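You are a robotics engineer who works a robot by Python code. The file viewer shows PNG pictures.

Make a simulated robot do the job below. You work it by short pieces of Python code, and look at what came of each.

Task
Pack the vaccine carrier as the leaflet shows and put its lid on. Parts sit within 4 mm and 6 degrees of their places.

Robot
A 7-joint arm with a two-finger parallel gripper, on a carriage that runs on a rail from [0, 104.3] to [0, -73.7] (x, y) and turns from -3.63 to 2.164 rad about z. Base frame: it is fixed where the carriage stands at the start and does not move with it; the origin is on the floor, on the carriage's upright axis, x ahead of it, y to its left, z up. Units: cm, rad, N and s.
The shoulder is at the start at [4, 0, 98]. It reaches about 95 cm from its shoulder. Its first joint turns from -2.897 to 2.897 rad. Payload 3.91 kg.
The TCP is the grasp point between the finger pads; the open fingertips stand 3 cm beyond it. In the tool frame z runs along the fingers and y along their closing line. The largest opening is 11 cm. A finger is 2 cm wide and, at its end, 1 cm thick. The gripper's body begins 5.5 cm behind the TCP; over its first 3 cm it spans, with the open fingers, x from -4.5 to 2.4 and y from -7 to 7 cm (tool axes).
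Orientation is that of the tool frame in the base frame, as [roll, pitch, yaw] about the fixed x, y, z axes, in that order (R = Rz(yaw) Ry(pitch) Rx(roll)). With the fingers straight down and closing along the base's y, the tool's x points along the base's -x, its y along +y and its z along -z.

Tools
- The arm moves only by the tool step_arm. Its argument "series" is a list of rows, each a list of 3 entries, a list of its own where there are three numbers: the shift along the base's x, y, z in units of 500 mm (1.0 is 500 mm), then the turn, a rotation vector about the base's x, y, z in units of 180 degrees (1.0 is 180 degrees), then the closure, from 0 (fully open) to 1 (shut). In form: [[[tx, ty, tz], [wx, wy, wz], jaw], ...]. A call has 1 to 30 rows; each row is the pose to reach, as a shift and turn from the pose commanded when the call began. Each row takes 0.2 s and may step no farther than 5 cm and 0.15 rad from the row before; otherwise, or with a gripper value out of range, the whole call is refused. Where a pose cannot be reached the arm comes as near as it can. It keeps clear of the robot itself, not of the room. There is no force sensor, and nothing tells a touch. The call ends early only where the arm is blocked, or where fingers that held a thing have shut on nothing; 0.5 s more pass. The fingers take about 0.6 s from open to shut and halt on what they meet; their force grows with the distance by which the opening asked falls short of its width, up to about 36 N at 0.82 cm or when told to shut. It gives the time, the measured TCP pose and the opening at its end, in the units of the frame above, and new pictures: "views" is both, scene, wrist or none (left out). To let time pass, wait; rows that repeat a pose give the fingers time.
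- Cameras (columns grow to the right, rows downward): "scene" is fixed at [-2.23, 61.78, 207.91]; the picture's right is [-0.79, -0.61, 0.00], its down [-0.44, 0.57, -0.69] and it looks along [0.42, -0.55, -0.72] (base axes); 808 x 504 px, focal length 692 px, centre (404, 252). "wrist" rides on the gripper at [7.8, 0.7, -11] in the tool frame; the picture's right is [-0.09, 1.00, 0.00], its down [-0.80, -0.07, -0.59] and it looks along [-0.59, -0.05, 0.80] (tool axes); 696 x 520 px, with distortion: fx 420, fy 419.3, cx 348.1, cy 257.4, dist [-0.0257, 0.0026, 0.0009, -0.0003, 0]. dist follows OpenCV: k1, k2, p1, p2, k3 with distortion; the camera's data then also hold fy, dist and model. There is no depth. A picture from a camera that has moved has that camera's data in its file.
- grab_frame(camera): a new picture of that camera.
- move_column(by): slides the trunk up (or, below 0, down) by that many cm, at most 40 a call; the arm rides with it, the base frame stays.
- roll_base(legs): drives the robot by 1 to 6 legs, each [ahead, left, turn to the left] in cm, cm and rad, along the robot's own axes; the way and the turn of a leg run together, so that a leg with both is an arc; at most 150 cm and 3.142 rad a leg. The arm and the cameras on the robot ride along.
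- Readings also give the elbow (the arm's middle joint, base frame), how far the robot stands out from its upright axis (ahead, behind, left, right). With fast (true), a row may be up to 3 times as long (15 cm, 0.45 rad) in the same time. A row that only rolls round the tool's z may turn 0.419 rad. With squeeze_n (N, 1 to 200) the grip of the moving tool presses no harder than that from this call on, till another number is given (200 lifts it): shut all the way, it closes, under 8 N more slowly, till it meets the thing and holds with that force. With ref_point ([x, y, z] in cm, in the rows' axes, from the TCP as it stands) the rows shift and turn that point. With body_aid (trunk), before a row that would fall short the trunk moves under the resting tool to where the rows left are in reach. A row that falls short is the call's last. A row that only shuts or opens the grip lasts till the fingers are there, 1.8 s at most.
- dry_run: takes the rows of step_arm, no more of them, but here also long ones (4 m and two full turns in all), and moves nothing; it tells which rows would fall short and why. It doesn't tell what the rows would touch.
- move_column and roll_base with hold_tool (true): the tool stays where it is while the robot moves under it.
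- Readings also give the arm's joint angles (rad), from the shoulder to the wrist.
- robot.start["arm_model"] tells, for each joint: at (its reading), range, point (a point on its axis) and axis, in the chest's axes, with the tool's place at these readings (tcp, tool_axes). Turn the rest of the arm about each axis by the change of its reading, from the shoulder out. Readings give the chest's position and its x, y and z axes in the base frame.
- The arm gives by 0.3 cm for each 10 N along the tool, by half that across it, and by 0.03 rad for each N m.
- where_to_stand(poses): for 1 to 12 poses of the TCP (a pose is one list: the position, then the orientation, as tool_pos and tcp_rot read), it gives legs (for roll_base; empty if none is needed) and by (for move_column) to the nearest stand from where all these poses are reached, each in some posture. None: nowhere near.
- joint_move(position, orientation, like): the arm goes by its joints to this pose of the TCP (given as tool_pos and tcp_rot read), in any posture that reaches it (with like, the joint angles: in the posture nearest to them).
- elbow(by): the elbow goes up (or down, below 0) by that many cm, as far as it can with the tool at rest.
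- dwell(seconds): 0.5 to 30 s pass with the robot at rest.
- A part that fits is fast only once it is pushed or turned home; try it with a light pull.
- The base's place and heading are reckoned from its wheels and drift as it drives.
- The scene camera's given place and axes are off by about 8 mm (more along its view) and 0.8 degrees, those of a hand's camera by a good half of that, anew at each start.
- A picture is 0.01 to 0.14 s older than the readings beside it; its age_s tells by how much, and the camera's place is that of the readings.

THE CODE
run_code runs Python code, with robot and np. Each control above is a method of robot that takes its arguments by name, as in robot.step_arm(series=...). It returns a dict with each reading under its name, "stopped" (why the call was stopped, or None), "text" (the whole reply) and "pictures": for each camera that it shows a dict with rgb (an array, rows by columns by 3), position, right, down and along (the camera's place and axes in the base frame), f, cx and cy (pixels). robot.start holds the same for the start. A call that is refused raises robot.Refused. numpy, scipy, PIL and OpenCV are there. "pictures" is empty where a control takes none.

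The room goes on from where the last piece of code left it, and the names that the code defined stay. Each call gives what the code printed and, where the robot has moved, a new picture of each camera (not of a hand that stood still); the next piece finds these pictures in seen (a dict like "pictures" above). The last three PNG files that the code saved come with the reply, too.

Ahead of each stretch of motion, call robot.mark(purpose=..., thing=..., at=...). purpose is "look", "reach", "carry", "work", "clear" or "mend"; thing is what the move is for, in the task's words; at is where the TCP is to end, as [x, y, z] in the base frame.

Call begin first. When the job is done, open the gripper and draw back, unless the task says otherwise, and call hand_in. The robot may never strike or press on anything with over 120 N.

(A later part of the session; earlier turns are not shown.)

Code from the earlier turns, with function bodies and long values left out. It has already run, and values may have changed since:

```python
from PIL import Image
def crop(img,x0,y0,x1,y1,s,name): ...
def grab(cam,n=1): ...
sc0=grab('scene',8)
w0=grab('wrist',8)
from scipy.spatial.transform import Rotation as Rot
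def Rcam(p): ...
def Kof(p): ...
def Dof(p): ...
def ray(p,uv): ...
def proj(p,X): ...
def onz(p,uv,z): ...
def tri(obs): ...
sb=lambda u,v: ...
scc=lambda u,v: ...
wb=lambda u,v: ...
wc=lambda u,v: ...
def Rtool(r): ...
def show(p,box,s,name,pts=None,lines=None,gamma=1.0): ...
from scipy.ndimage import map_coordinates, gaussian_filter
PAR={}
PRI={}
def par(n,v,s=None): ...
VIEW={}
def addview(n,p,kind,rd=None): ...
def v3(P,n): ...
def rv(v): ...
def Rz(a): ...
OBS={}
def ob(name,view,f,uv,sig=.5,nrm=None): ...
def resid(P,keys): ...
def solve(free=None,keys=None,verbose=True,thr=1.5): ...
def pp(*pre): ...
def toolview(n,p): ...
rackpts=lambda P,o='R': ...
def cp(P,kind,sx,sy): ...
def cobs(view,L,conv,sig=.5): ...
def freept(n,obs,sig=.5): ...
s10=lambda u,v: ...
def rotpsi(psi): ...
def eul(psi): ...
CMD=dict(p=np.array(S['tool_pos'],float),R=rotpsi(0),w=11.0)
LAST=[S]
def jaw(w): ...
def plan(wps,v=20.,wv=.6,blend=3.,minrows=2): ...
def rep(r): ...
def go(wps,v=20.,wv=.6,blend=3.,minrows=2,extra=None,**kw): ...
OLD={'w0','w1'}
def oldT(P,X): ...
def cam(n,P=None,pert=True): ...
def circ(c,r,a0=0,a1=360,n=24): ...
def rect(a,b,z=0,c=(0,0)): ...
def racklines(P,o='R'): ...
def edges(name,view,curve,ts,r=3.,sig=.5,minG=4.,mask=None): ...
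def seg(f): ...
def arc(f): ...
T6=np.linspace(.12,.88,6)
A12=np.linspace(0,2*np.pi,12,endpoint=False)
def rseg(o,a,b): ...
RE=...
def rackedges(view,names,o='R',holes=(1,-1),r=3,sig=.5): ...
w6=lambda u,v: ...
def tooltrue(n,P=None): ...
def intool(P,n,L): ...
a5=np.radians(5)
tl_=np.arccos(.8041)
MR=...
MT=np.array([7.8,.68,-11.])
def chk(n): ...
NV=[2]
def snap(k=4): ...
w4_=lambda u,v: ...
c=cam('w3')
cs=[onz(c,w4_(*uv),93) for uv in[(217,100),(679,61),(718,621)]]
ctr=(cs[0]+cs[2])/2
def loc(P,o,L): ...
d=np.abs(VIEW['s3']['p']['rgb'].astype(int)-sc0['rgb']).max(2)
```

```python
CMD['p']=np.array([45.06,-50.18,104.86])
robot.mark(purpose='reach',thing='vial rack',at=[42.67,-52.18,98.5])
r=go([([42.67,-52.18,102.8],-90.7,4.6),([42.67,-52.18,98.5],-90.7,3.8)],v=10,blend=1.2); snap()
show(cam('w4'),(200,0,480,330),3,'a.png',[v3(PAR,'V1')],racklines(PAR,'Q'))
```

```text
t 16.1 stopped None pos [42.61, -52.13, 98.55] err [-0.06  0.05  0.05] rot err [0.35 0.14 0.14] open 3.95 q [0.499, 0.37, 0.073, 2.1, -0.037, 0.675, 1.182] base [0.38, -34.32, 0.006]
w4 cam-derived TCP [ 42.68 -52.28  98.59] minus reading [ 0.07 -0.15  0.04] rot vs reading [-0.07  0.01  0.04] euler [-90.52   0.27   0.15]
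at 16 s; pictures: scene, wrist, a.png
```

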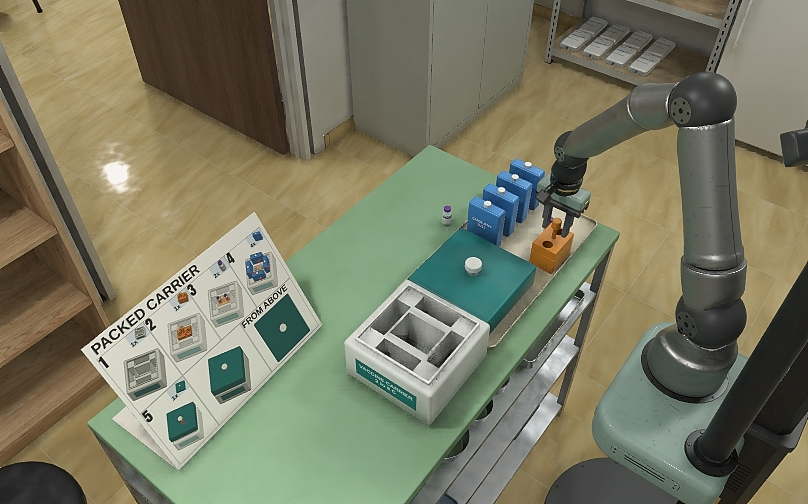

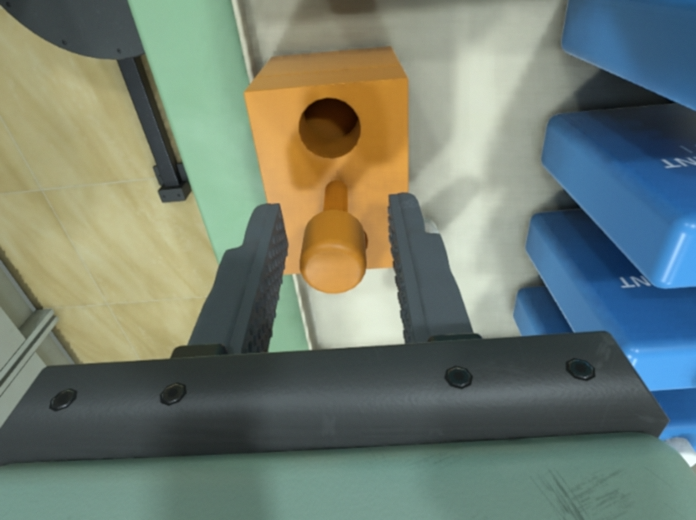

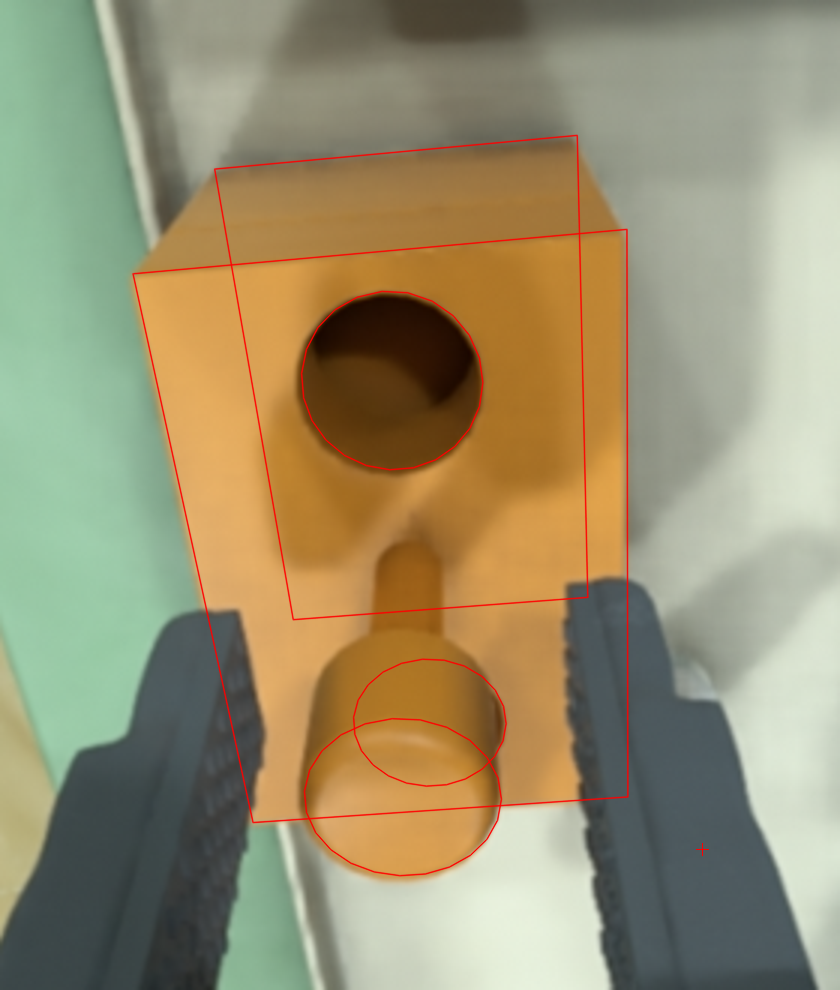

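```python
rackedges('w4',['t+x','b+x','v++','v+-'],o='Q',holes=(1,))
for k in('t+y','t-y'): edges('Q'+k,'w4',rseg('Q',*RE[k]),np.linspace(.6,.95,5))
edges('Qk','w4',arc(lambda P:(loc(P,'Q',[0,0,P['rk']])[0],P['rkr'])),np.linspace(-2.2,-.9,4),3)
def grip(w,**kw):
    r=robot.step_arm(series=[[[0,0,0],[0,0,0],jaw(w)]],**kw); CMD['w']=w; rep(r); return r
r=grip(0,squeeze_n=28)
if 1.6<r['opening']<2.5:
    robot.mark(purpose='carry',thing='vial rack',at=[49.2,-7.75,99.9])
    r=go([([42.67,-52.18,108],-90.7,0),([44,-40,113,],-55,0),([46.5,-20,113.5],-10,0)],blend=4); snap()
def carlines(P,o='C'):
    L=[rect(P['cwx'],P['cwy'])]
    for s in(1,-1):
        L+=[rect((P['cox']-P['cix'])/2,P['cly'],0,(s*(P['cox']+P['cix'])/2,0)),rect(P['clx'],(P['coy']-P['ciy'])/2,0,(0,s*(P['coy']+P['ciy'])/2))]
    return [loc(P,o,l) for l in L]
show(cam('w5'),(380,20,696,340),4,'a.png',None,carlines(PAR))
```

```text
t 17.2 stopped None pos [42.61, -52.11, 98.54] err [-0.06  0.07  0.04] rot err [0.34 0.03 0.14] open 2.09 q [0.499, 0.37, 0.073, 2.101, -0.037, 0.674, 1.182] base [0.38, -34.32, 0.006]
t 20.8 stopped None pos [46.66, -19.85, 113.62] err [0.16 0.15 0.12] rot err [ 0.02 -0.06  0.05] open 2.09 q [0.119, 0.229, 0.513, 1.855, -0.127, 1.089, 0.621] base [0.38, -34.32, 0.006]
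w5 cam-derived TCP [ 46.73 -19.94 113.6 ] minus reading [ 0.07 -0.09 -0.02] rot vs reading [ 0.   -0.03 -0.09] euler [-10.04   0.03  -0.09]
at 21 s; pictures: scene, wrist, a.png
```

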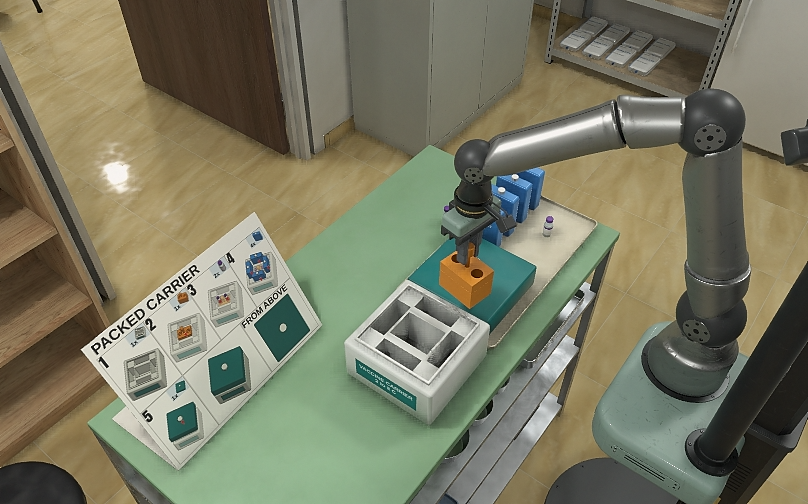

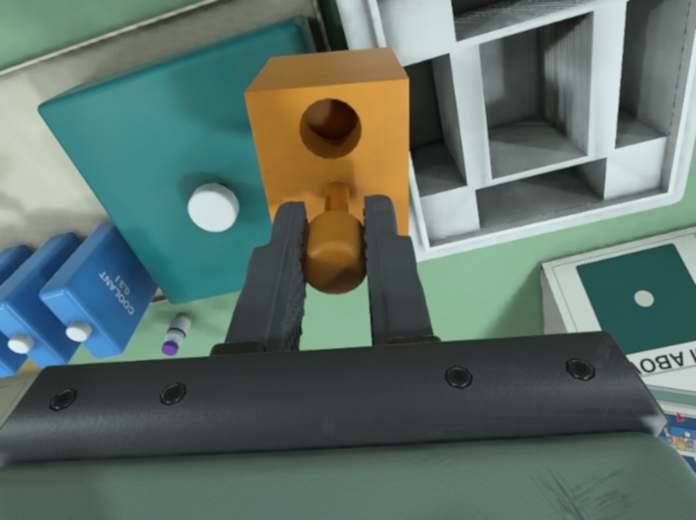

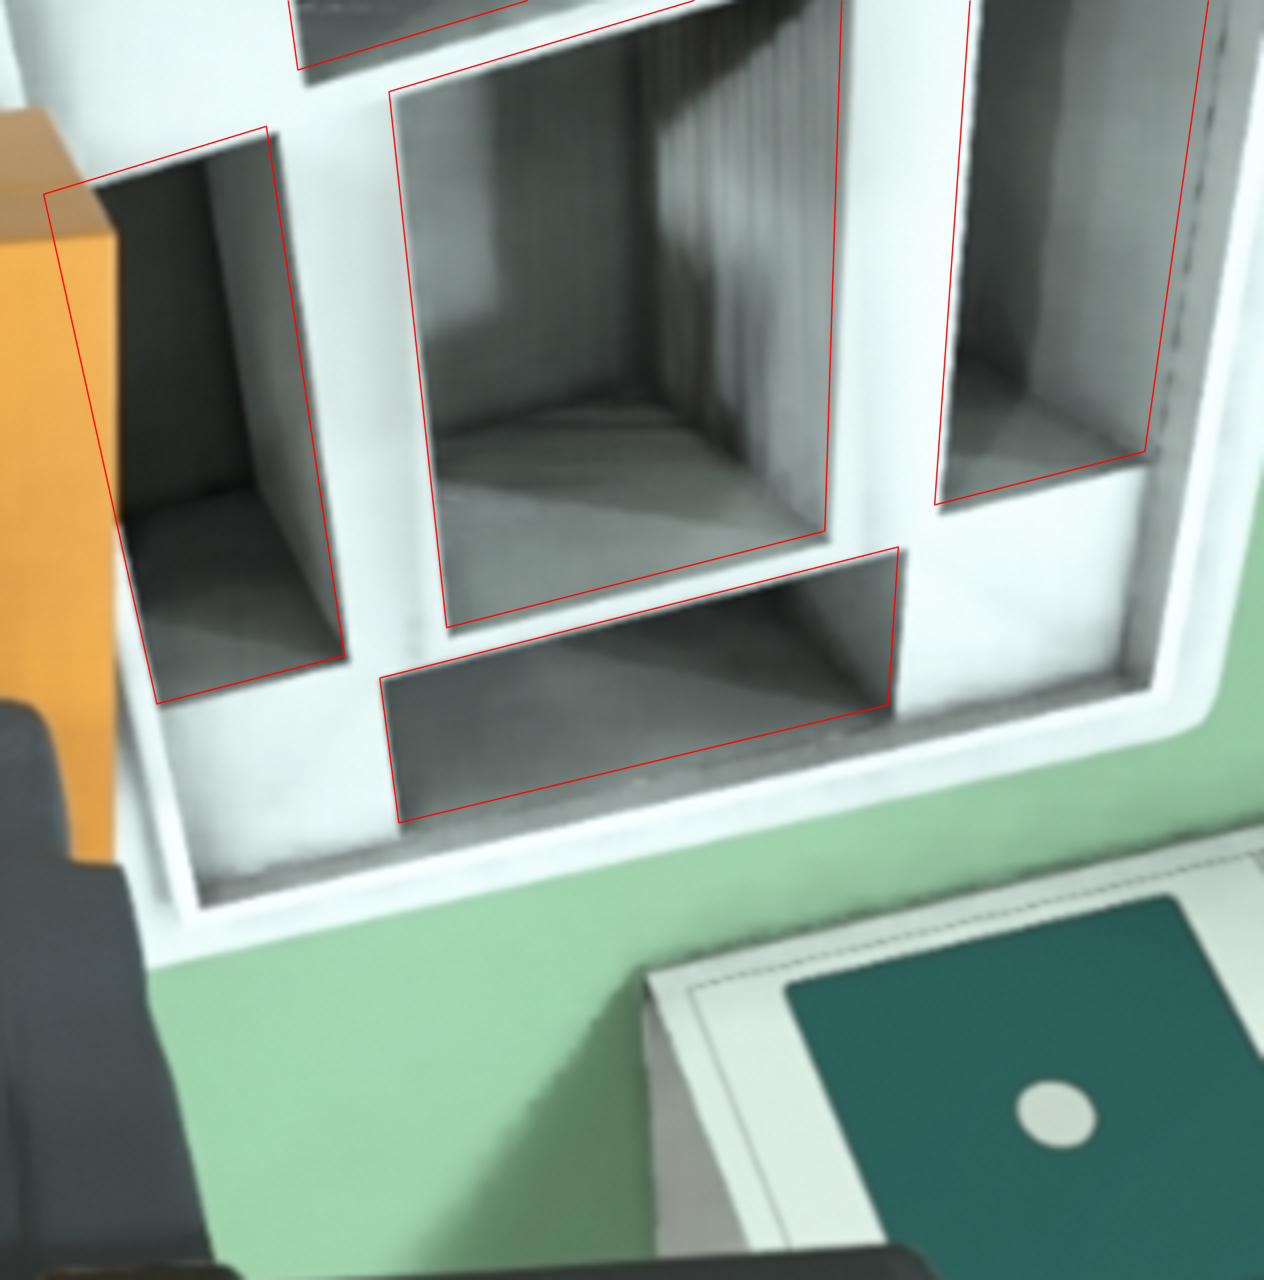

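```python
CE={}
for s,t in((1,'+'),(-1,'-')):
    CE['w'+t+'x']=(('w',s,-1),('w',s,1)); CE['w'+t+'y']=(('w',-1,s),('w',1,s))
    CE['X'+t+'i']=(('xi',s,-1),('xi',s,1)); CE['Y'+t+'i']=(('yi',-1,s),('yi',1,s))
    for e,u in((1,'+'),(-1,'-')):
        CE['X'+t+u]=(('xi',s,e),('xo',s,e)); CE['Y'+t+u]=(('yi',e,s),('yo',e,s))
def cseg(k,o='C'): return seg(lambda P:loc(P,o,[cp(P,*CE[k][0]),cp(P,*CE[k][1])]))
def caredges(view,names,r=3,o='C',mask=None,sig=.5):
    return {k:edges(o+k,view,cseg(k,o),T6 if k[0]=='w' or k[-1]=='i' else [.2,.45,.7],r,sig,10,mask) for k in names}
vis5=[k for k in CE if k not in('X-+','Y+-')]
print(caredges('w5',vis5,r=4)); solve(verbose=False)
print(caredges('w5',vis5,r=2))
print(caredges('s0',list(CE),r=1.2)); del OBS[('carrier','s0')]
print(caredges('w0',['w-x','w+y','X-i','X--','X++','Y++'],r=1.5)); del OBS[('carrier','w0')]
solve(thr=2); pp('s','w','f','o');pp('R','Q','r');pp('C','c');pp('V','v','L','T','t')
for n in('w0','w1','w2','w3','w4','w5'): print(n,v3(PAR,n+'_p'),np.degrees(v3(PAR,n+'_r')))
show(cam('w5'),(380,0,696,280),4,'a.png',[loc(PAR,'C',[PAR['cwx'],PAR['cwy'],-d])[0] for d in(8,9,10,11)]+[loc(PAR,'C',[PAR['clx'],-PAR['ciy'],-d])[0] for d in(8,9,10,11)],carlines(PAR),gamma=.7)
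show(cam('w5'),(0,0,340,380),3,'b.png',[v3(PAR,'LK')])
d=np.abs(VIEW['w5']['p']['rgb'].astype(int)+VIEW['w4']['p']['rgb'])//2; crop(d.astype(np.uint8),230,30,430,310,4,'c.png')
```

```text
{'w+x': 6, 'w+y': 6, 'X+i': 6, 'Y+i': 6, 'X++': 3, 'Y++': 3, 'X+-': 3, 'w-x': 6, 'w-y': 6, 'X-i': 0, 'Y-i': 6, 'Y-+': 3, 'X--': 2, 'Y--': 3}
{'w+x': 6, 'w+y': 6, 'X+i': 6, 'Y+i': 6, 'X++': 3, 'Y++': 3, 'X+-': 3, 'w-x': 6, 'w-y': 6, 'X-i': 5, 'Y-i': 6, 'Y-+': 3, 'X--': 2, 'Y--': 3}
{'w+x': 6, 'w+y': 6, 'X+i': 6, 'Y+i': 6, 'X++': 3, 'Y++': 3, 'X+-': 3, 'Y+-': 3, 'w-x': 6, 'w-y': 6, 'X-i': 6, 'Y-i': 6, 'X-+': 3, 'Y-+': 3, 'X--': 3, 'Y--': 3}
{'w-x': 6, 'w+y': 6, 'X-i': 5, 'X--': 3, 'X++': 3, 'Y++': 2}
cost 121.3 n 625
  big ('Rv+-', 'w1') [0.24 1.29 2.54 0.02]
  big ('Rt-y', 'w2') [-0.05 -3.54  0.17 -0.13 -0.03]
  big ('Qt-x', 'w3') [-0.17 -0.26 -0.35  2.26 -0.32]
  big ('Qv++', 'w3') [-0.22 -0.33  2.66  0.06  0.35 -0.56]
  big ('Qt+x', 's3') [-0.1  -0.1   1.89  1.59 -0.11 -0.12]
  big ('Qb+y', 's3') [1.81 1.81]
spx -1.030±0.293; srx 0.008±0.002; wpx 0.382±0.029; wrx 0.008±0.001; spy -1.280±0.313; sry -0.004±0.002; wpy -0.482±0.048; wry 0.003±0.002; spz 1.127±0.438; srz -0.002±0.002; wpz -0.212±0.083; wrz 0.005±0.002; fw 0.958±0.013; fz 2.972±0.069; fo 0.045±0.019; ox -0.040±0.061; oy 0.094±0.097; oa -0.001±0.002
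Rx 45.009±0.037; Ry -50.282±0.048; Rz 93.159±0.101; Ra 1.566±0.003; rl 4.373±0.011; rw 3.071±0.009; rh 6.913±0.042; rho 2.693±0.008; rk 5.549±0.045; rhr 1.195±0.005; rkr 1.047±0.024; Qx 42.657±0.031; Qy -52.158±0.047; Qz 93.000±50.000; Qa 1.556±0.003
Cx 49.339±0.083; Cy -7.650±0.069; Cz 97.413±0.140; Ca 0.016±0.002; cwx 4.526±0.019; cwy 3.252±0.015; cix 5.015±0.021; cox 7.960±45.140; ciy 5.022±0.021; coy 10.568±29.572; clx 4.520±0.020; cly 4.523±0.020
V1x 47.170±0.042; V1y -58.964±0.070; V1z 91.763±0.120; LKx 52.071±0.129; LKy -32.159±0.070; LKz 95.254±0.174; Tx 33.120±0.106; Ty -71.591±0.243; Tz 85.443±0.332; Ta -0.006±0.003; tw 59.719±0.281; tl 114.863±0.403; vcr 0.886±0.015
w0 [-0.01 -0.01  0.01] [-0.02 -0.02  0.  ]
w1 [0.01 0.01 0.02] [ 0.01 -0.01 -0.01]
w2 [ 0.01  0.01 -0.01] [ 0.03 -0.02  0.  ]
w3 [-0.01 -0.01  0.02] [-0.    0.01 -0.01]
w4 [ 0.02  0.02 -0.03] [ 0.02 -0.03  0.01]
w5 [-0.02 -0.02 -0.02] [-0.04  0.03 -0.  ]
at 21 s; pictures: a.png, b.png, c.png
```

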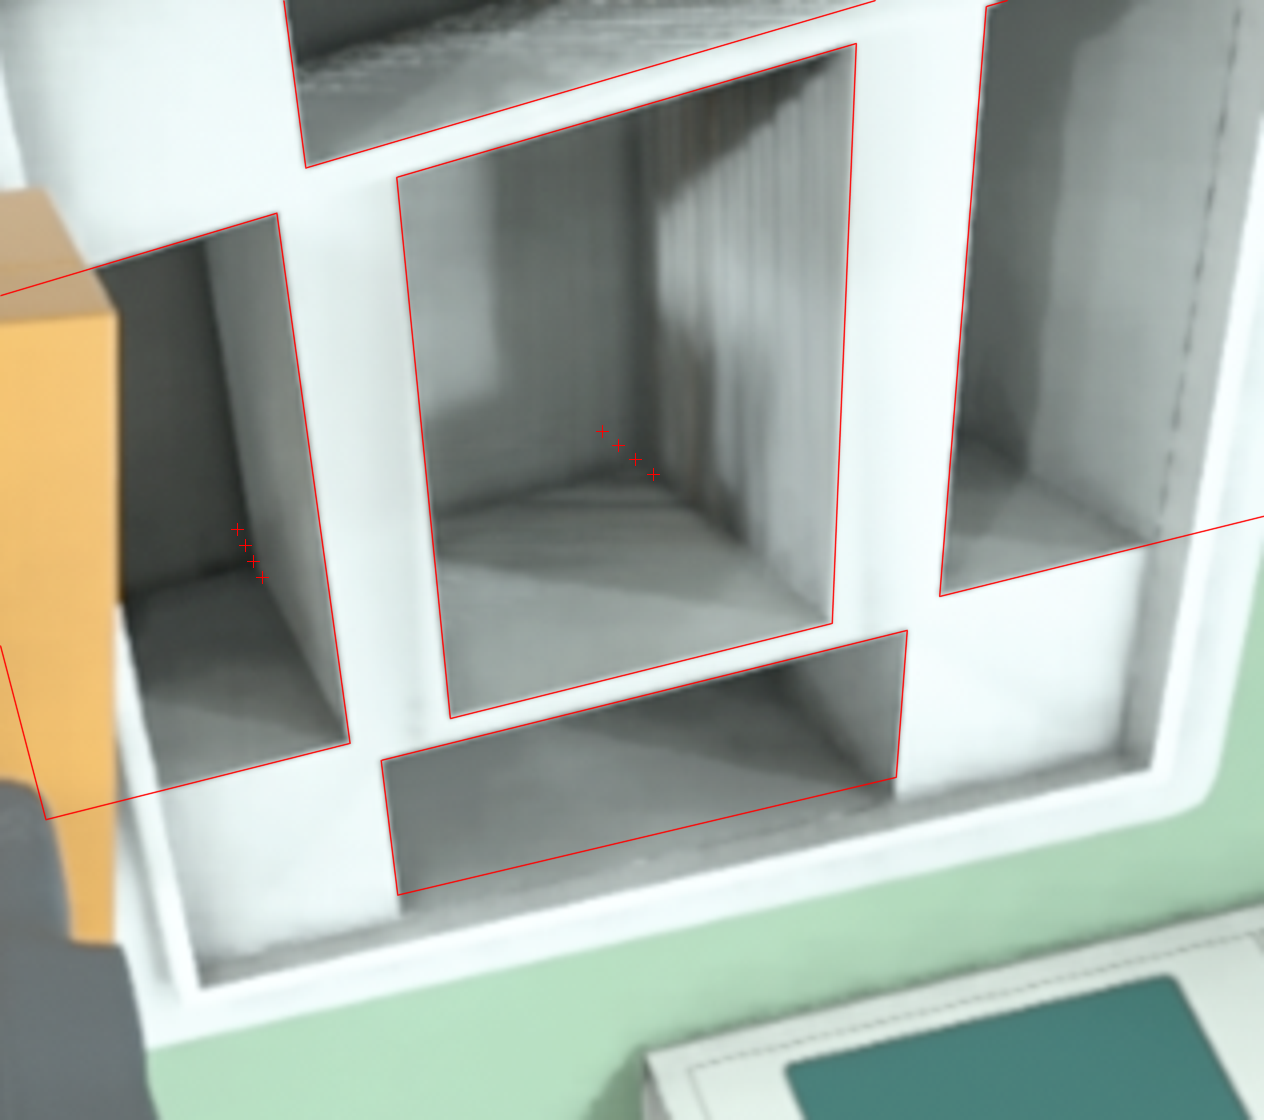

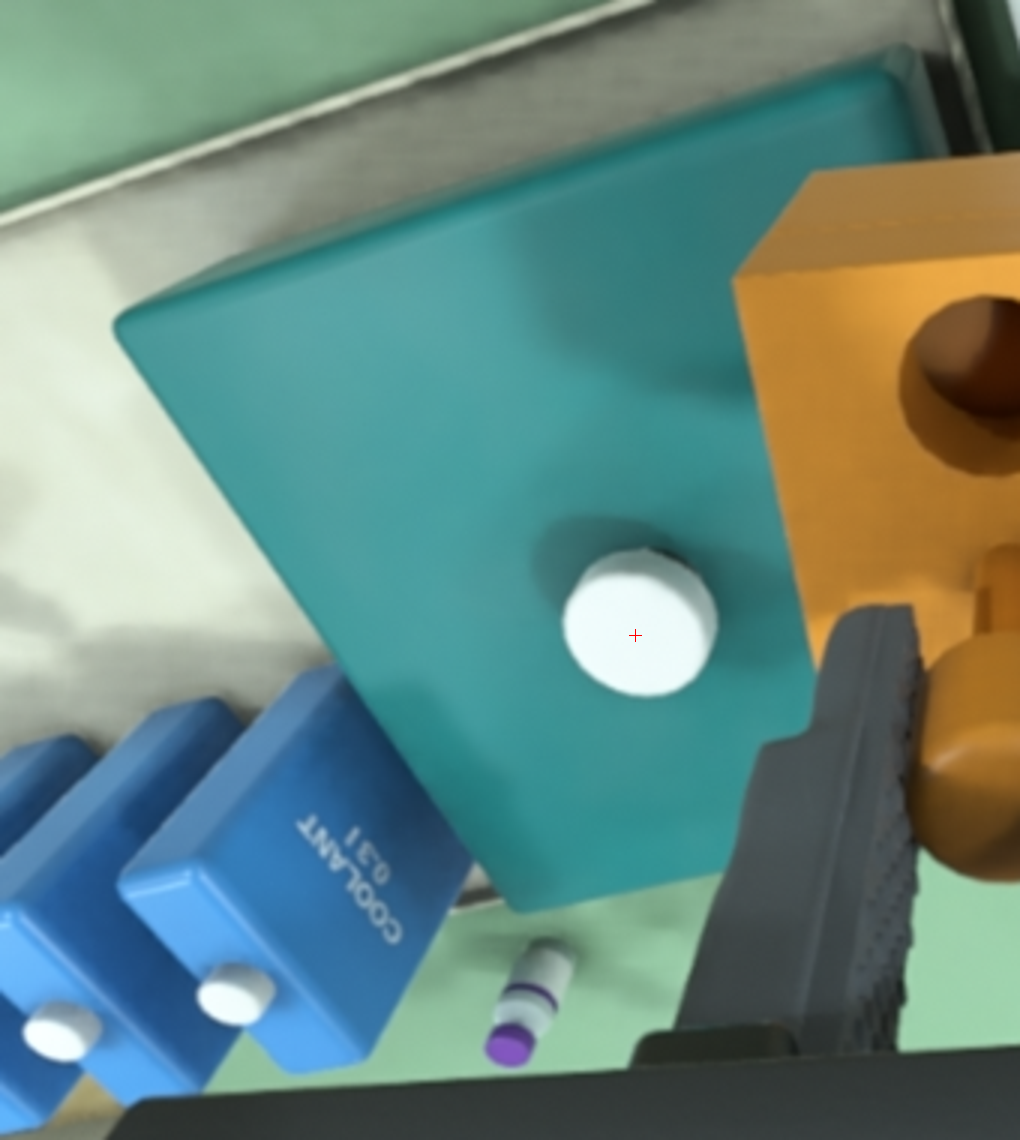

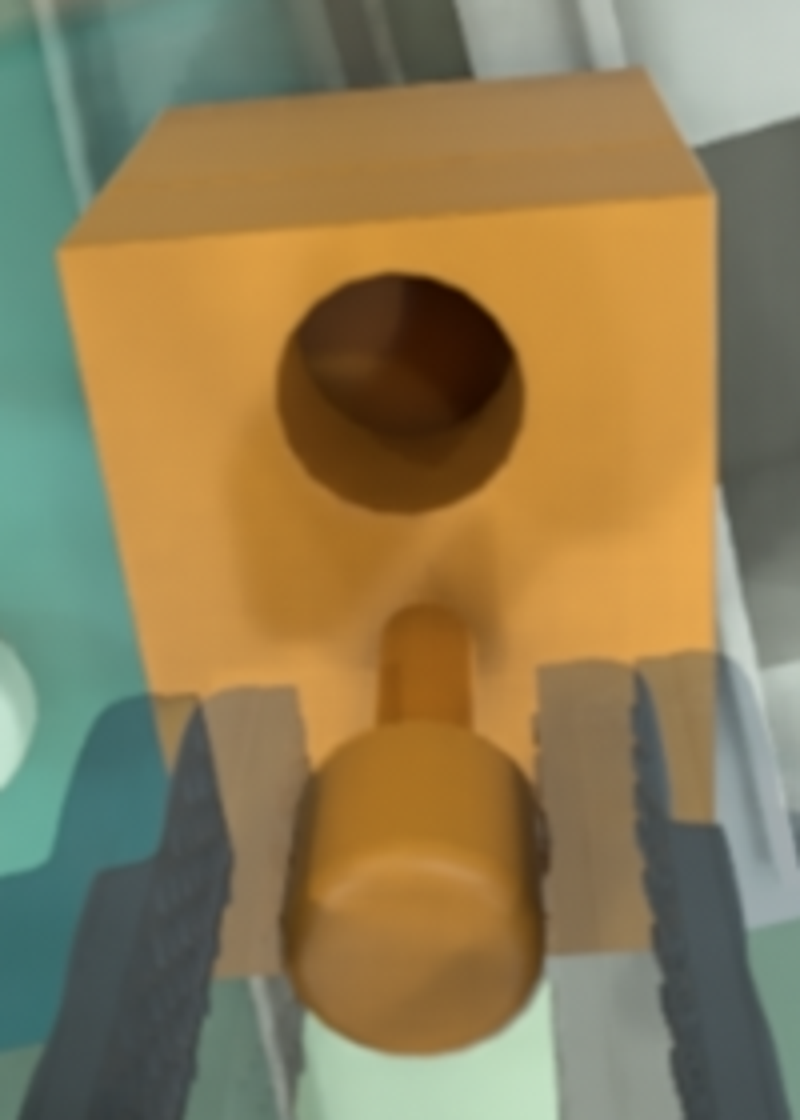

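```python
par('cox',8.35,.1);par('coy',8.35,.1)
cobs('w5',[('yo',1,1,1152,543),('xo',1,1,896,799),('xo',1,-1,401,917)],lambda u,v:(380+u/4,v/4),.7)
caredges('w5',vis5,r=2);caredges('s0',list(CE),r=1.2)
freept('V2',[('s0',sb(285,406)),('w5',(509/3,1050/3))])
solve(verbose=False); pp('C','c','V')
def rebase(n):
    V=VIEW[n]; R=V['R']@MR.T; CMD['R']=R; CMD['p']=np.array(V['p']['position'])-R@MT
T4,R4=tooltrue('w4')
Hp=R4.T@(loc(PAR,'Q',[0,0,-PAR['rh']])[0]-T4); HR=R4.T@Rz(PAR['Qa'])   # bottom centre of the rack in the tool
print(Hp)
def toolfor(pos,yaw,Hp,HR):
    R=Rz(yaw)@HR.T; return np.array(pos)-R@Hp,R
rebase('w5')
p,R=toolfor(v3(PAR,'C')+[0,0,.8],PAR['Ca']+np.pi,Hp,HR); print(p)
r=go([(p+[0,0,2.6],R,0),(p,R,0)],v=14,blend=1.5); snap()
def held(n,L,Hp,HR): return intool(PAR,n,np.array(L)@HR.T+Hp)
show(cam('w6'),(190,0,470,200),5,'a.png',None,carlines(PAR)+[held('w6',rect(PAR['rl'],PAR['rw']),Hp,HR)])
show(cam('s6'),(350,260,490,400),7,'b.png',None,carlines(PAR)[:1]+[held('w6',rect(PAR['rl'],PAR['rw'],z),Hp,HR) for z in(0,PAR['rh'])])
```

```text
Cx 49.319±0.080; Cy -7.681±0.066; Cz 97.451±0.134; Ca 0.017±0.002; cwx 4.519±0.018; cwy 3.246±0.015; cix 5.007±0.020; cox 8.425±0.049; ciy 5.013±0.020; coy 8.427±0.048; clx 4.514±0.019; cly 4.513±0.019; V1x 47.168±0.042; V1y -58.958±0.069; V1z 91.765±0.118; V2x 69.845±0.463; V2y -47.528±0.506; V2z 90.923±0.564
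[ 0.04 -0.02 12.3 ]
[ 49.42  -7.63 110.55]
t 22.6 stopped None pos [49.18, -7.5, 110.57] err [-0.24  0.13  0.02] rot err [ 0.04 -0.01 -0.05] open 2.09 q [-0.127, 0.468, 0.548, 1.628, -0.264, 1.126, 0.724] base [0.38, -34.32, 0.006]
w6 cam-derived TCP [ 49.27  -7.65 110.63] minus reading [ 0.09 -0.15  0.06] rot vs reading [-0.14  0.05 -0.03] euler [ 1.21 -0.24  0.34]
at 23 s; pictures: scene, wrist, a.png, b.png
```

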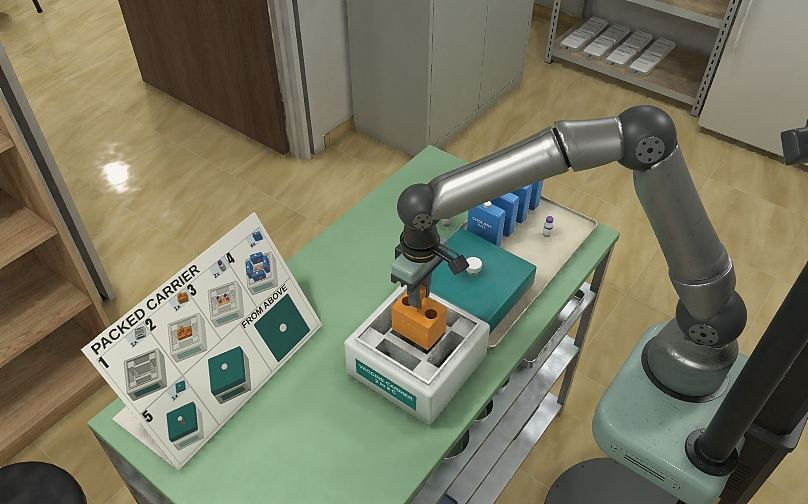

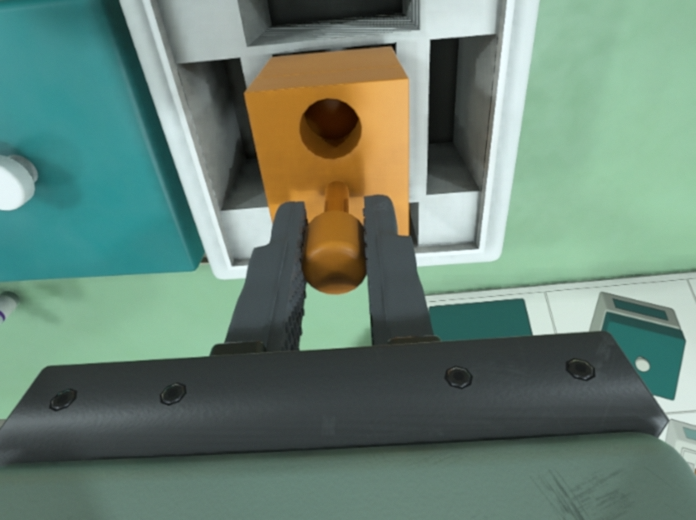

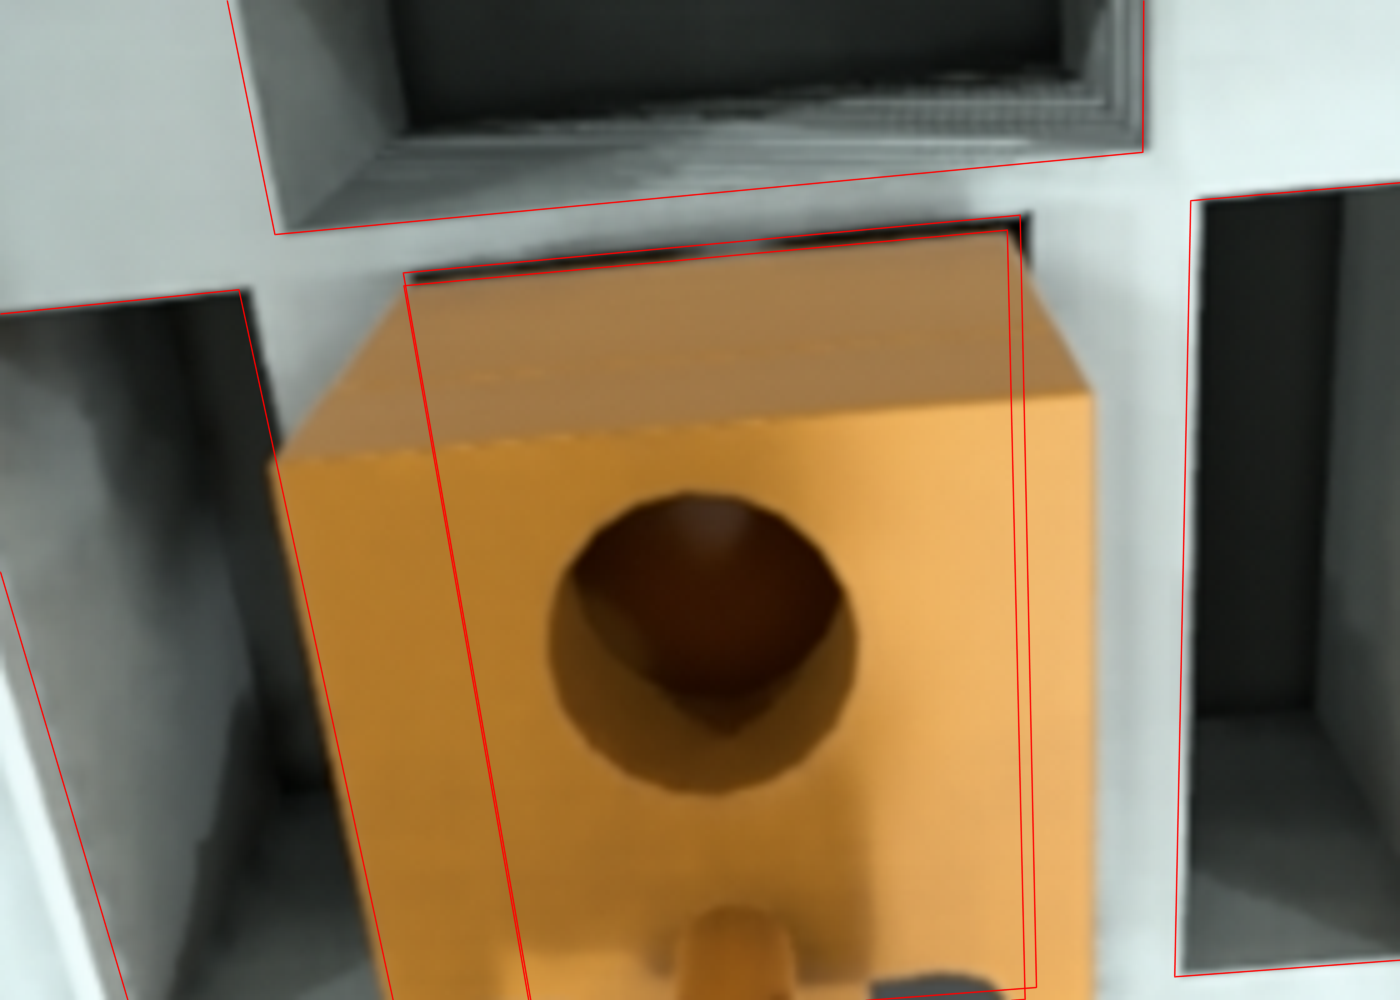

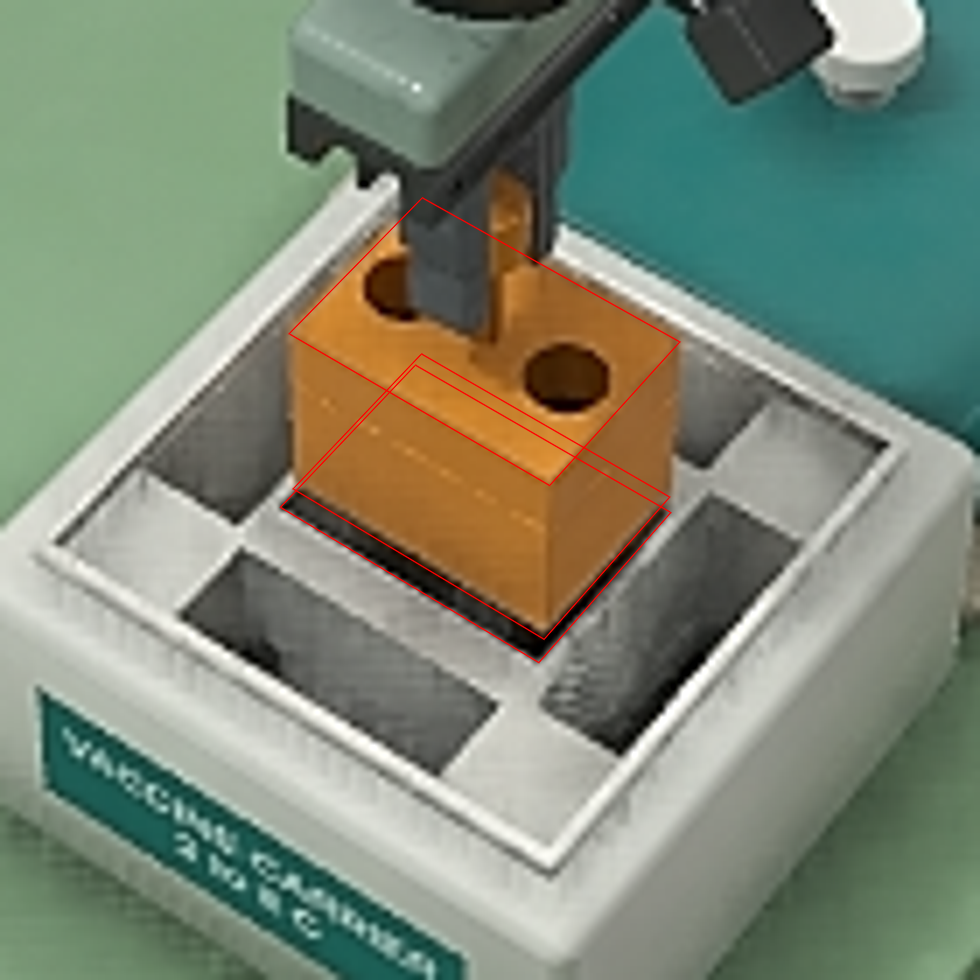

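```python
print(caredges('w6',['X-i','X-+','X--','Y+i','Y+-','Y++','Y--','Y-+'],r=3))
print(edges('CY-i','w6',cseg('Y-i'),[.04,.1],3))
ob('wc','w6',lambda P:loc(P,'C',[cp(P,'w',-1,1)]),(190+1031/5,212/5),.5)
def heldrack(P,n,L):
    T4,R4=tooltrue('w4',P); return intool(P,n,(loc(P,'Q',np.array(L)*[P['rl'],P['rw'],-P['rh']])-T4)@R4)
for i in '56':
    print([edges('H'+k,'s'+i,seg(lambda P,k=k,i=i:heldrack(P,'w'+i,RE[k])),T6,2) for k in('b+x','b-y','v++','v--','t+x')])
OBS.pop(('Qb+y','s3'))
solve(thr=2); pp('s','w','f','o');pp('R','Q','r');pp('C','c')
for n in('w4','w5','w6'): print(n,v3(PAR,n+'_p'),np.degrees(v3(PAR,n+'_r')))
b=heldrack(PAR,'w6',[[0,0,1],[-1,0,1],[0,0,0]]); print(b,'off',b[0]-v3(PAR,'C'),'yaw off',np.degrees(np.arctan2(*(b[1]-b[0])[[1,0]])-PAR['Ca']))
```

```text
{'X-i': 5, 'X-+': 1, 'X--': 2, 'Y+i': 6, 'Y+-': 3, 'Y++': 3, 'Y--': 3, 'Y-+': 3}
2
[6, 6, 6, 6, 6]
[5, 6, 6, 6, 5]
cost 147.0 n 721
  big ('Rv+-', 'w1') [0.26 1.32 2.57 0.06]
  big ('Rt-y', 'w2') [-0.06 -3.54  0.16 -0.13 -0.03]
  big ('Qt-x', 'w3') [-0.19 -0.28 -0.37  2.24 -0.33]
  big ('Qv++', 'w3') [-0.21 -0.32  2.67  0.06  0.36 -0.55]
  big ('Qt+x', 's3') [-0.11 -0.12  1.87  1.57 -0.14 -0.15]
  big ('Hb+x', 's6') [-1.73 -1.93 -1.94 -1.94 -1.74]
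spx -1.048±0.225; srx 0.008±0.002; wpx 0.385±0.026; wrx 0.008±0.001; spy -1.224±0.250; sry -0.004±0.002; wpy -0.480±0.046; wry 0.003±0.001; spz 1.112±0.295; srz -0.002±0.002; wpz -0.250±0.076; wrz 0.004±0.001; fw 0.961±0.013; fz 2.965±0.066; fo 0.052±0.018; ox -0.051±0.059; oy 0.115±0.089; oa -0.001±0.002
Rx 45.003±0.037; Ry -50.274±0.046; Rz 93.165±0.094; Ra 1.567±0.002; rl 4.379±0.010; rw 3.074±0.008; rh 6.912±0.037; rho 2.697±0.008; rk 5.550±0.043; rhr 1.197±0.005; rkr 1.050±0.023; Qx 42.657±0.030; Qy -52.153±0.045; Qz 93.000±50.000; Qa 1.557±0.003
Cx 49.321±0.058; Cy -7.620±0.039; Cz 97.426±0.108; Ca 0.018±0.002; cwx 4.531±0.013; cwy 3.255±0.011; cix 5.017±0.014; cox 8.441±0.045; ciy 5.024±0.013; coy 8.441±0.044; clx 4.521±0.013; cly 4.523±0.013
w4 [ 0.02  0.02 -0.04] [ 0.02 -0.03  0.01]
w5 [-0.01 -0.   -0.01] [-0.04  0.04  0.02]
w6 [-0.   -0.03  0.01] [-0.02 -0.   -0.03]
[[ 49.16  -7.76  98.34]
 [ 53.53  -7.7   98.34]
 [ 49.16  -7.75 105.25]] off [-0.16 -0.15  0.91] yaw off -0.13113270606584757
at 23 s; pictures: none, as the robot has not moved
```

```python
rebase('w6')
p0=CMD['p']+[.16,.14,0]; R=CMD['R']
r=go([(p0+[0,0,-.2],R,0),(p0+[0,0,-1.7],R,0)],v=2.5,blend=.1); snap()
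b=heldrack(PAR,'w7',[[0,0,1]]); print(b-v3(PAR,'C'))
RB=[[-1,-1,1],[1,-1,1],[1,1,1],[-1,1,1],[-1,-1,1]]; RT=[[a,b,0] for a,b,c in RB]
show(cam('w7'),(190,0,470,200),4,'a.png',None,carlines(PAR)+[heldrack(PAR,'w7',RT)])
```

```text
t 24.1 stopped None pos [49.31, -7.5, 108.81] err [-0.12  0.01 -0.12] rot err [-0.15 -0.06  0.14] open 2.09 q [-0.136, 0.49, 0.538, 1.649, -0.276, 1.086, 0.735] base [0.38, -34.32, 0.006]
w7 cam-derived TCP [ 49.32  -7.7  108.73] minus reading [ 0.01 -0.2  -0.08] rot vs reading [ 0.02  0.04 -0.1 ] euler [ 1.25 -0.37  0.31]
[[-0.1  -0.18 -0.99]]
at 24 s; pictures: scene, wrist, a.png
```

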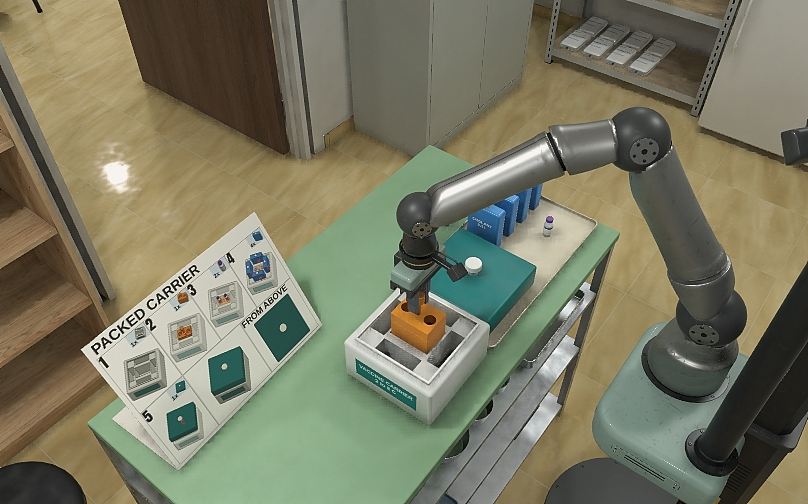

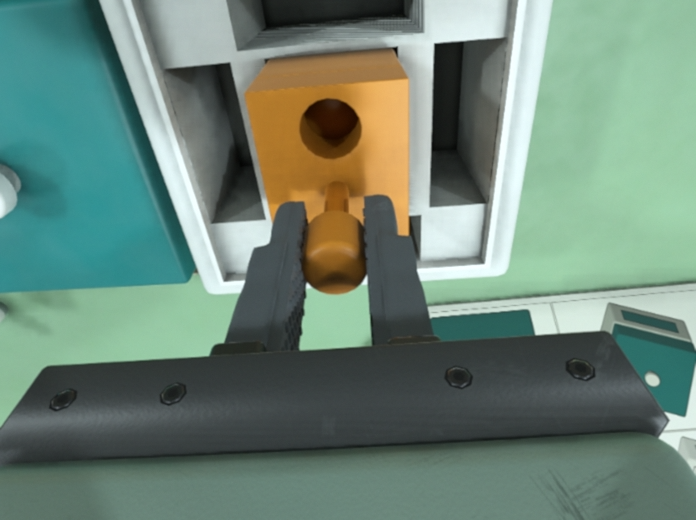

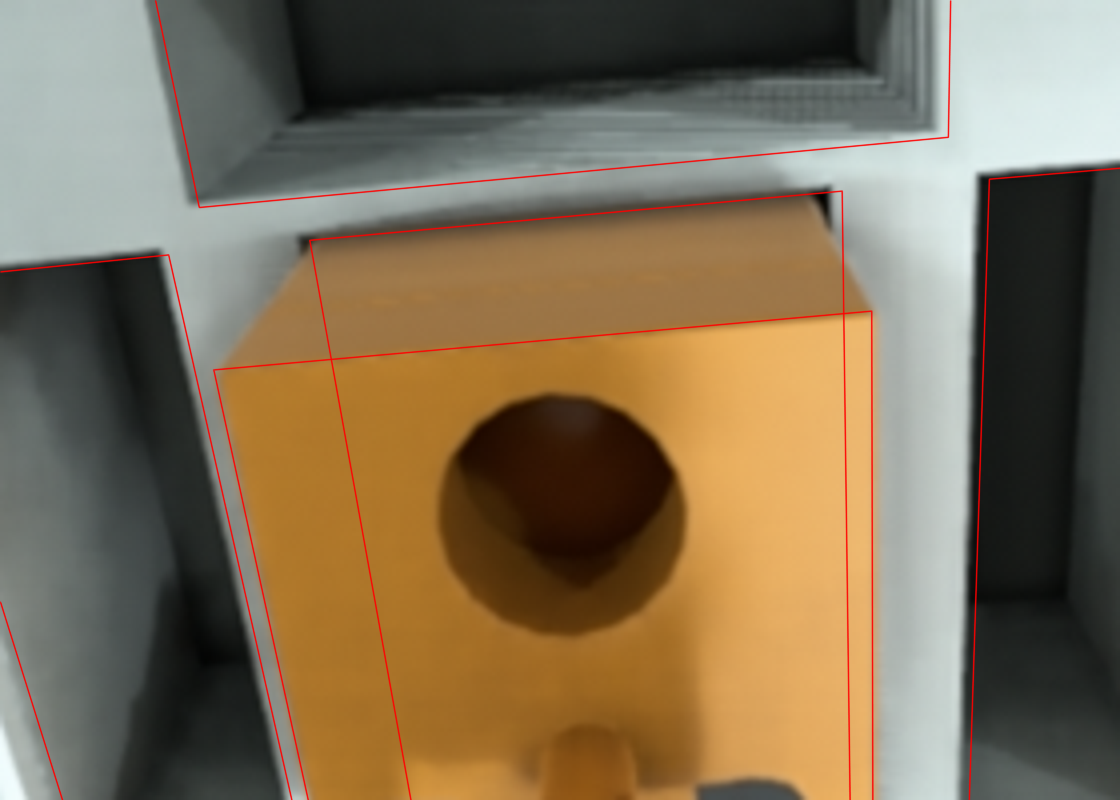

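```python
def loosen(n):
    for a in 'xyz': PRI[n+'_p'+a]=(0,.08); PRI[n+'_r'+a]=(0,.0015)
_addview=addview
def addview(n,p,kind,rd=None):
    _addview(n,p,kind,rd); VIEW[n]['cmd']=dict(CMD)
    if kind=='w': loosen(n)
for n in VIEW:
    if n[0]=='w': loosen(n)
def vfree(n): return [n+'_'+k+a for k in 'pr' for a in 'xyz']
def fitview(n,extra=()):
    solve(vfree(n)+list(extra),[k for k in OBS if k[1]==n],thr=2)
    T,R=tooltrue(n); print(n,'true',T,'minus cmd',T-CMD['p'],np.degrees(Rot.from_matrix(R@CMD['R'].T).as_rotvec()))
for rr in(4,2):
    caredges('w7',['X-i','X-+','X--','Y+i','Y+-','Y++','Y--','Y-+','Y-i'],r=rr); fitview('w7')
print(heldrack(PAR,'w7',[[0,0,1]])-v3(PAR,'C'))
r=go([(CMD['p']+[0,0,-8.15],CMD['R'],0)],v=7); snap()
for rr in(5,2):
    caredges('w8',['X-i','X-+','X--','Y+-','Y++','Y--','Y-+','w-x'],r=rr); fitview('w8')
print(heldrack(PAR,'w8',[[0,0,1]])-v3(PAR,'C'))
show(cam('w8'),(130,20,530,340),3,'a.png',None,carlines(PAR)+[heldrack(PAR,'w8',RT)])
```

```text
cost 12.6 n 33
  big ('CX-i', 'w7') [-0.4  -0.22  1.95  2.23 -0.6  -0.13]
w7 true [ 49.36  -7.58 108.82] minus cmd [-0.07 -0.07 -0.11] [-0.09 -0.05  0.01]
cost 6.2 n 32
w7 true [ 49.35  -7.58 108.82] minus cmd [-0.07 -0.07 -0.1 ] [-0.09 -0.05  0.01]
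[[-0.07 -0.05 -0.9 ]]
t 26.1 stopped None pos [49.46, -7.44, 100.97] err [0.03 0.07 0.19] rot err [ 0.14 -0.05 -0.03] open 2.09 q [-0.152, 0.597, 0.515, 1.726, -0.353, 0.918, 0.792] base [0.38, -34.32, 0.006]
w8 cam-derived TCP [ 49.49  -7.68 100.95] minus reading [ 0.03 -0.24 -0.02] rot vs reading [ 0.01 -0.03  0.09] euler [ 1.27 -0.09  0.26]
cost 6.7 n 29
w8 true [ 49.45  -7.58 100.99] minus cmd [ 0.03 -0.07  0.21] [ 0.17 -0.08  0.03]
cost 7.3 n 29
w8 true [ 49.46  -7.58 100.99] minus cmd [ 0.03 -0.07  0.21] [ 0.17 -0.08  0.01]
[[ 0.05  0.   -8.73]]
at 26 s; pictures: scene, wrist, a.png
```

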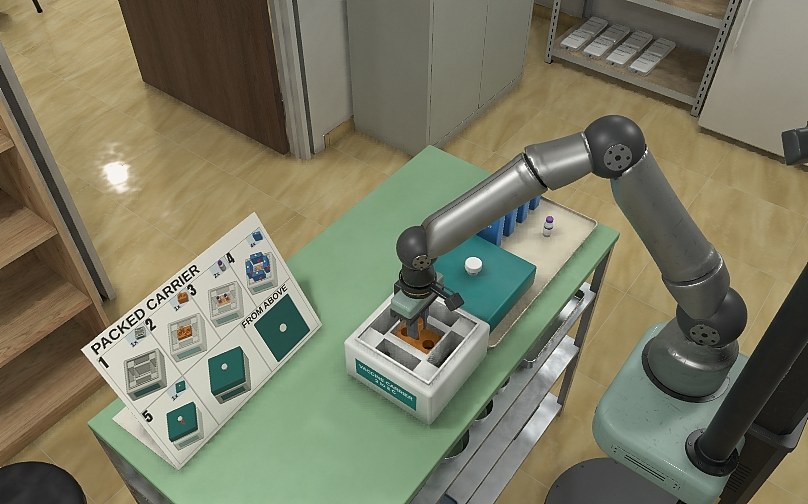

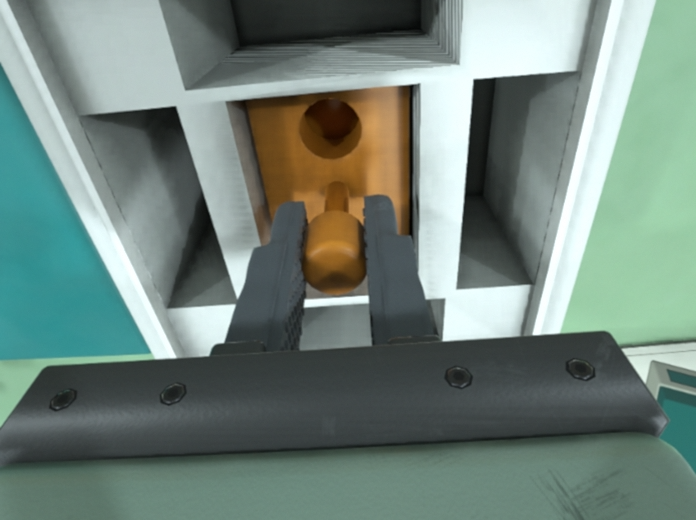

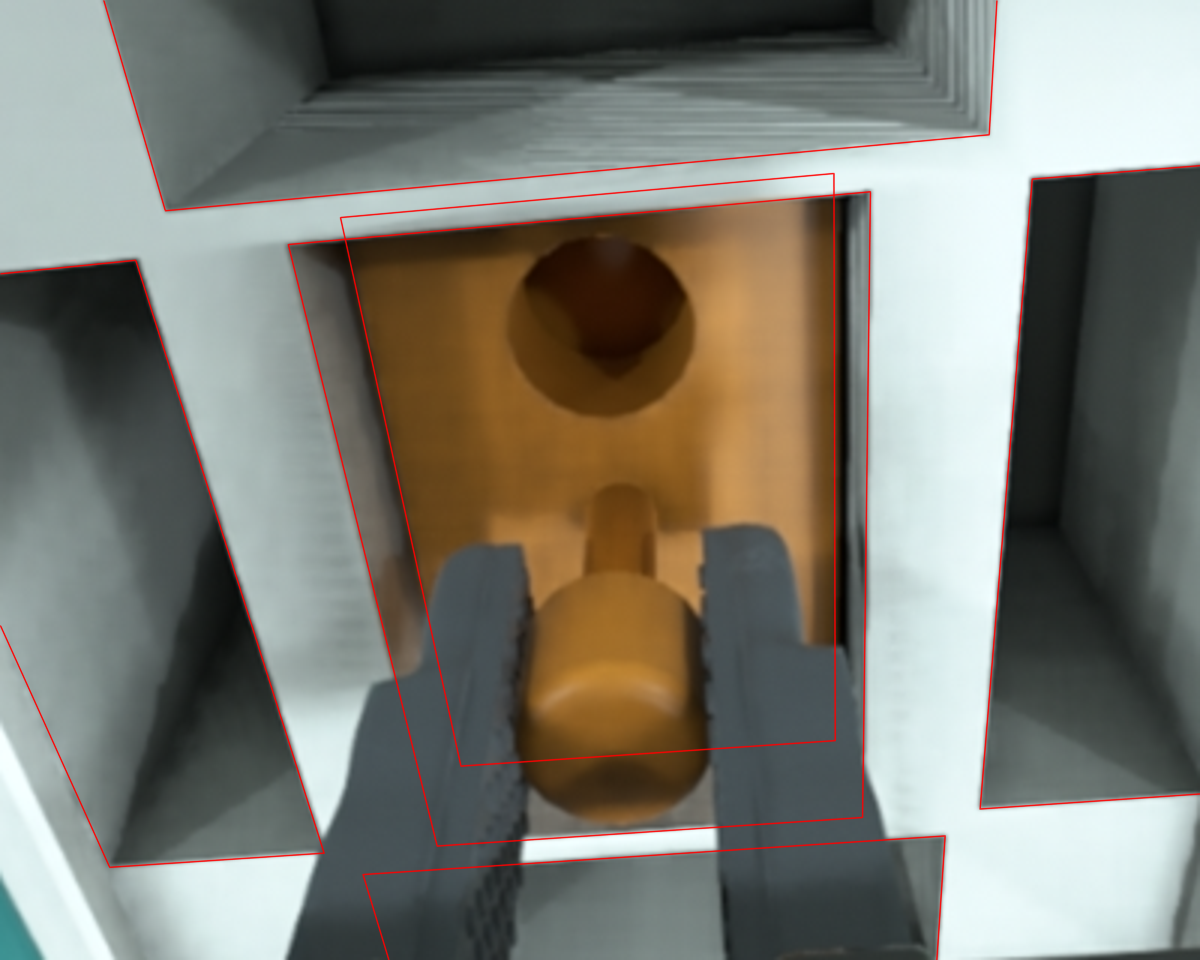

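```python
robot.mark(purpose='clear',thing='vial rack',at=[49.4,-7.6,106])
r=grip(3.8); snap()
T,R=tooltrue('w8'); q=heldrack(PAR,'w8',[[0,0,0]])[0]
for n,v in dict(Ux=q[0],Uy=q[1],Uz=q[2],Ua=PAR['Ca']+np.pi).items(): par(n,v)
for rr in(6,2):
    caredges('w9',['X-i','X-+','X--','Y+-','Y++','Y--','Y-+','w-x'],r=rr)
    rackedges('w9',[],o='U',holes=(1,),r=rr)
    for k in('t+y','t-y'): edges('U'+k,'w9',rseg('U',*RE[k]),np.linspace(.6,.9,5),rr)
    fitview('w9',['Ux','Uy','Uz','Ua'])
pp('U'); print(q)
show(cam('w4'),(230,30,430,230),5,'a.png',None,[loc(PAR,'Q',circ([PAR['rho'],0,-d],PAR['rhr'],120,240)) for d in(2,2.5,3)]+[loc(PAR,'Q',[[PAR['rl'],-3,-d],[PAR['rl'],-1,-d]]) for d in (2,2.5,3)],gamma=.6)
show(cam('w3'),(350,190,420,275),10,'b.png',None,[circ(v3(PAR,'V1')+[0,0,-d],r_,0,180) for d,r_ in((0,.89),(1.5,1.05),(5.5,1.05))])
show(cam('s9'),(530,205,570,245),20,'c.png',[v3(PAR,'V1')+[0,0,-d] for d in range(6)])
```

```text
t 26.7 stopped None pos [49.32, -7.32, 100.66] err [-0.11  0.19 -0.12] rot err [-0.16  0.34  0.03] open 3.81 q [-0.154, 0.604, 0.513, 1.721, -0.353, 0.925, 0.792] base [0.38, -34.32, 0.006]
w9 cam-derived TCP [ 49.43  -7.51 100.64] minus reading [ 0.11 -0.19 -0.02] rot vs reading [ 0.05  0.01 -0.04] euler [ 1.19 -0.34  0.69]
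cost 26.1 n 45
  big ('CX-i', 'w9') [-0.49 -0.71 -0.52  3.87 -0.64 -0.05]
w9 true [ 49.45  -7.57 100.76] minus cmd [ 0.03 -0.06 -0.01] [-0.14  0.32 -0.02]
cost 18.2 n 46
w9 true [ 49.45  -7.57 100.77] minus cmd [ 0.02 -0.06 -0.01] [-0.13  0.34 -0.02]
Ux 49.249±0.017; Uy -7.636±0.022; Uz 96.052±0.044; Ua 3.144±0.008
[49.36 -7.63 95.6 ]
at 27 s; pictures: scene, wrist, a.png, b.png, c.png
```

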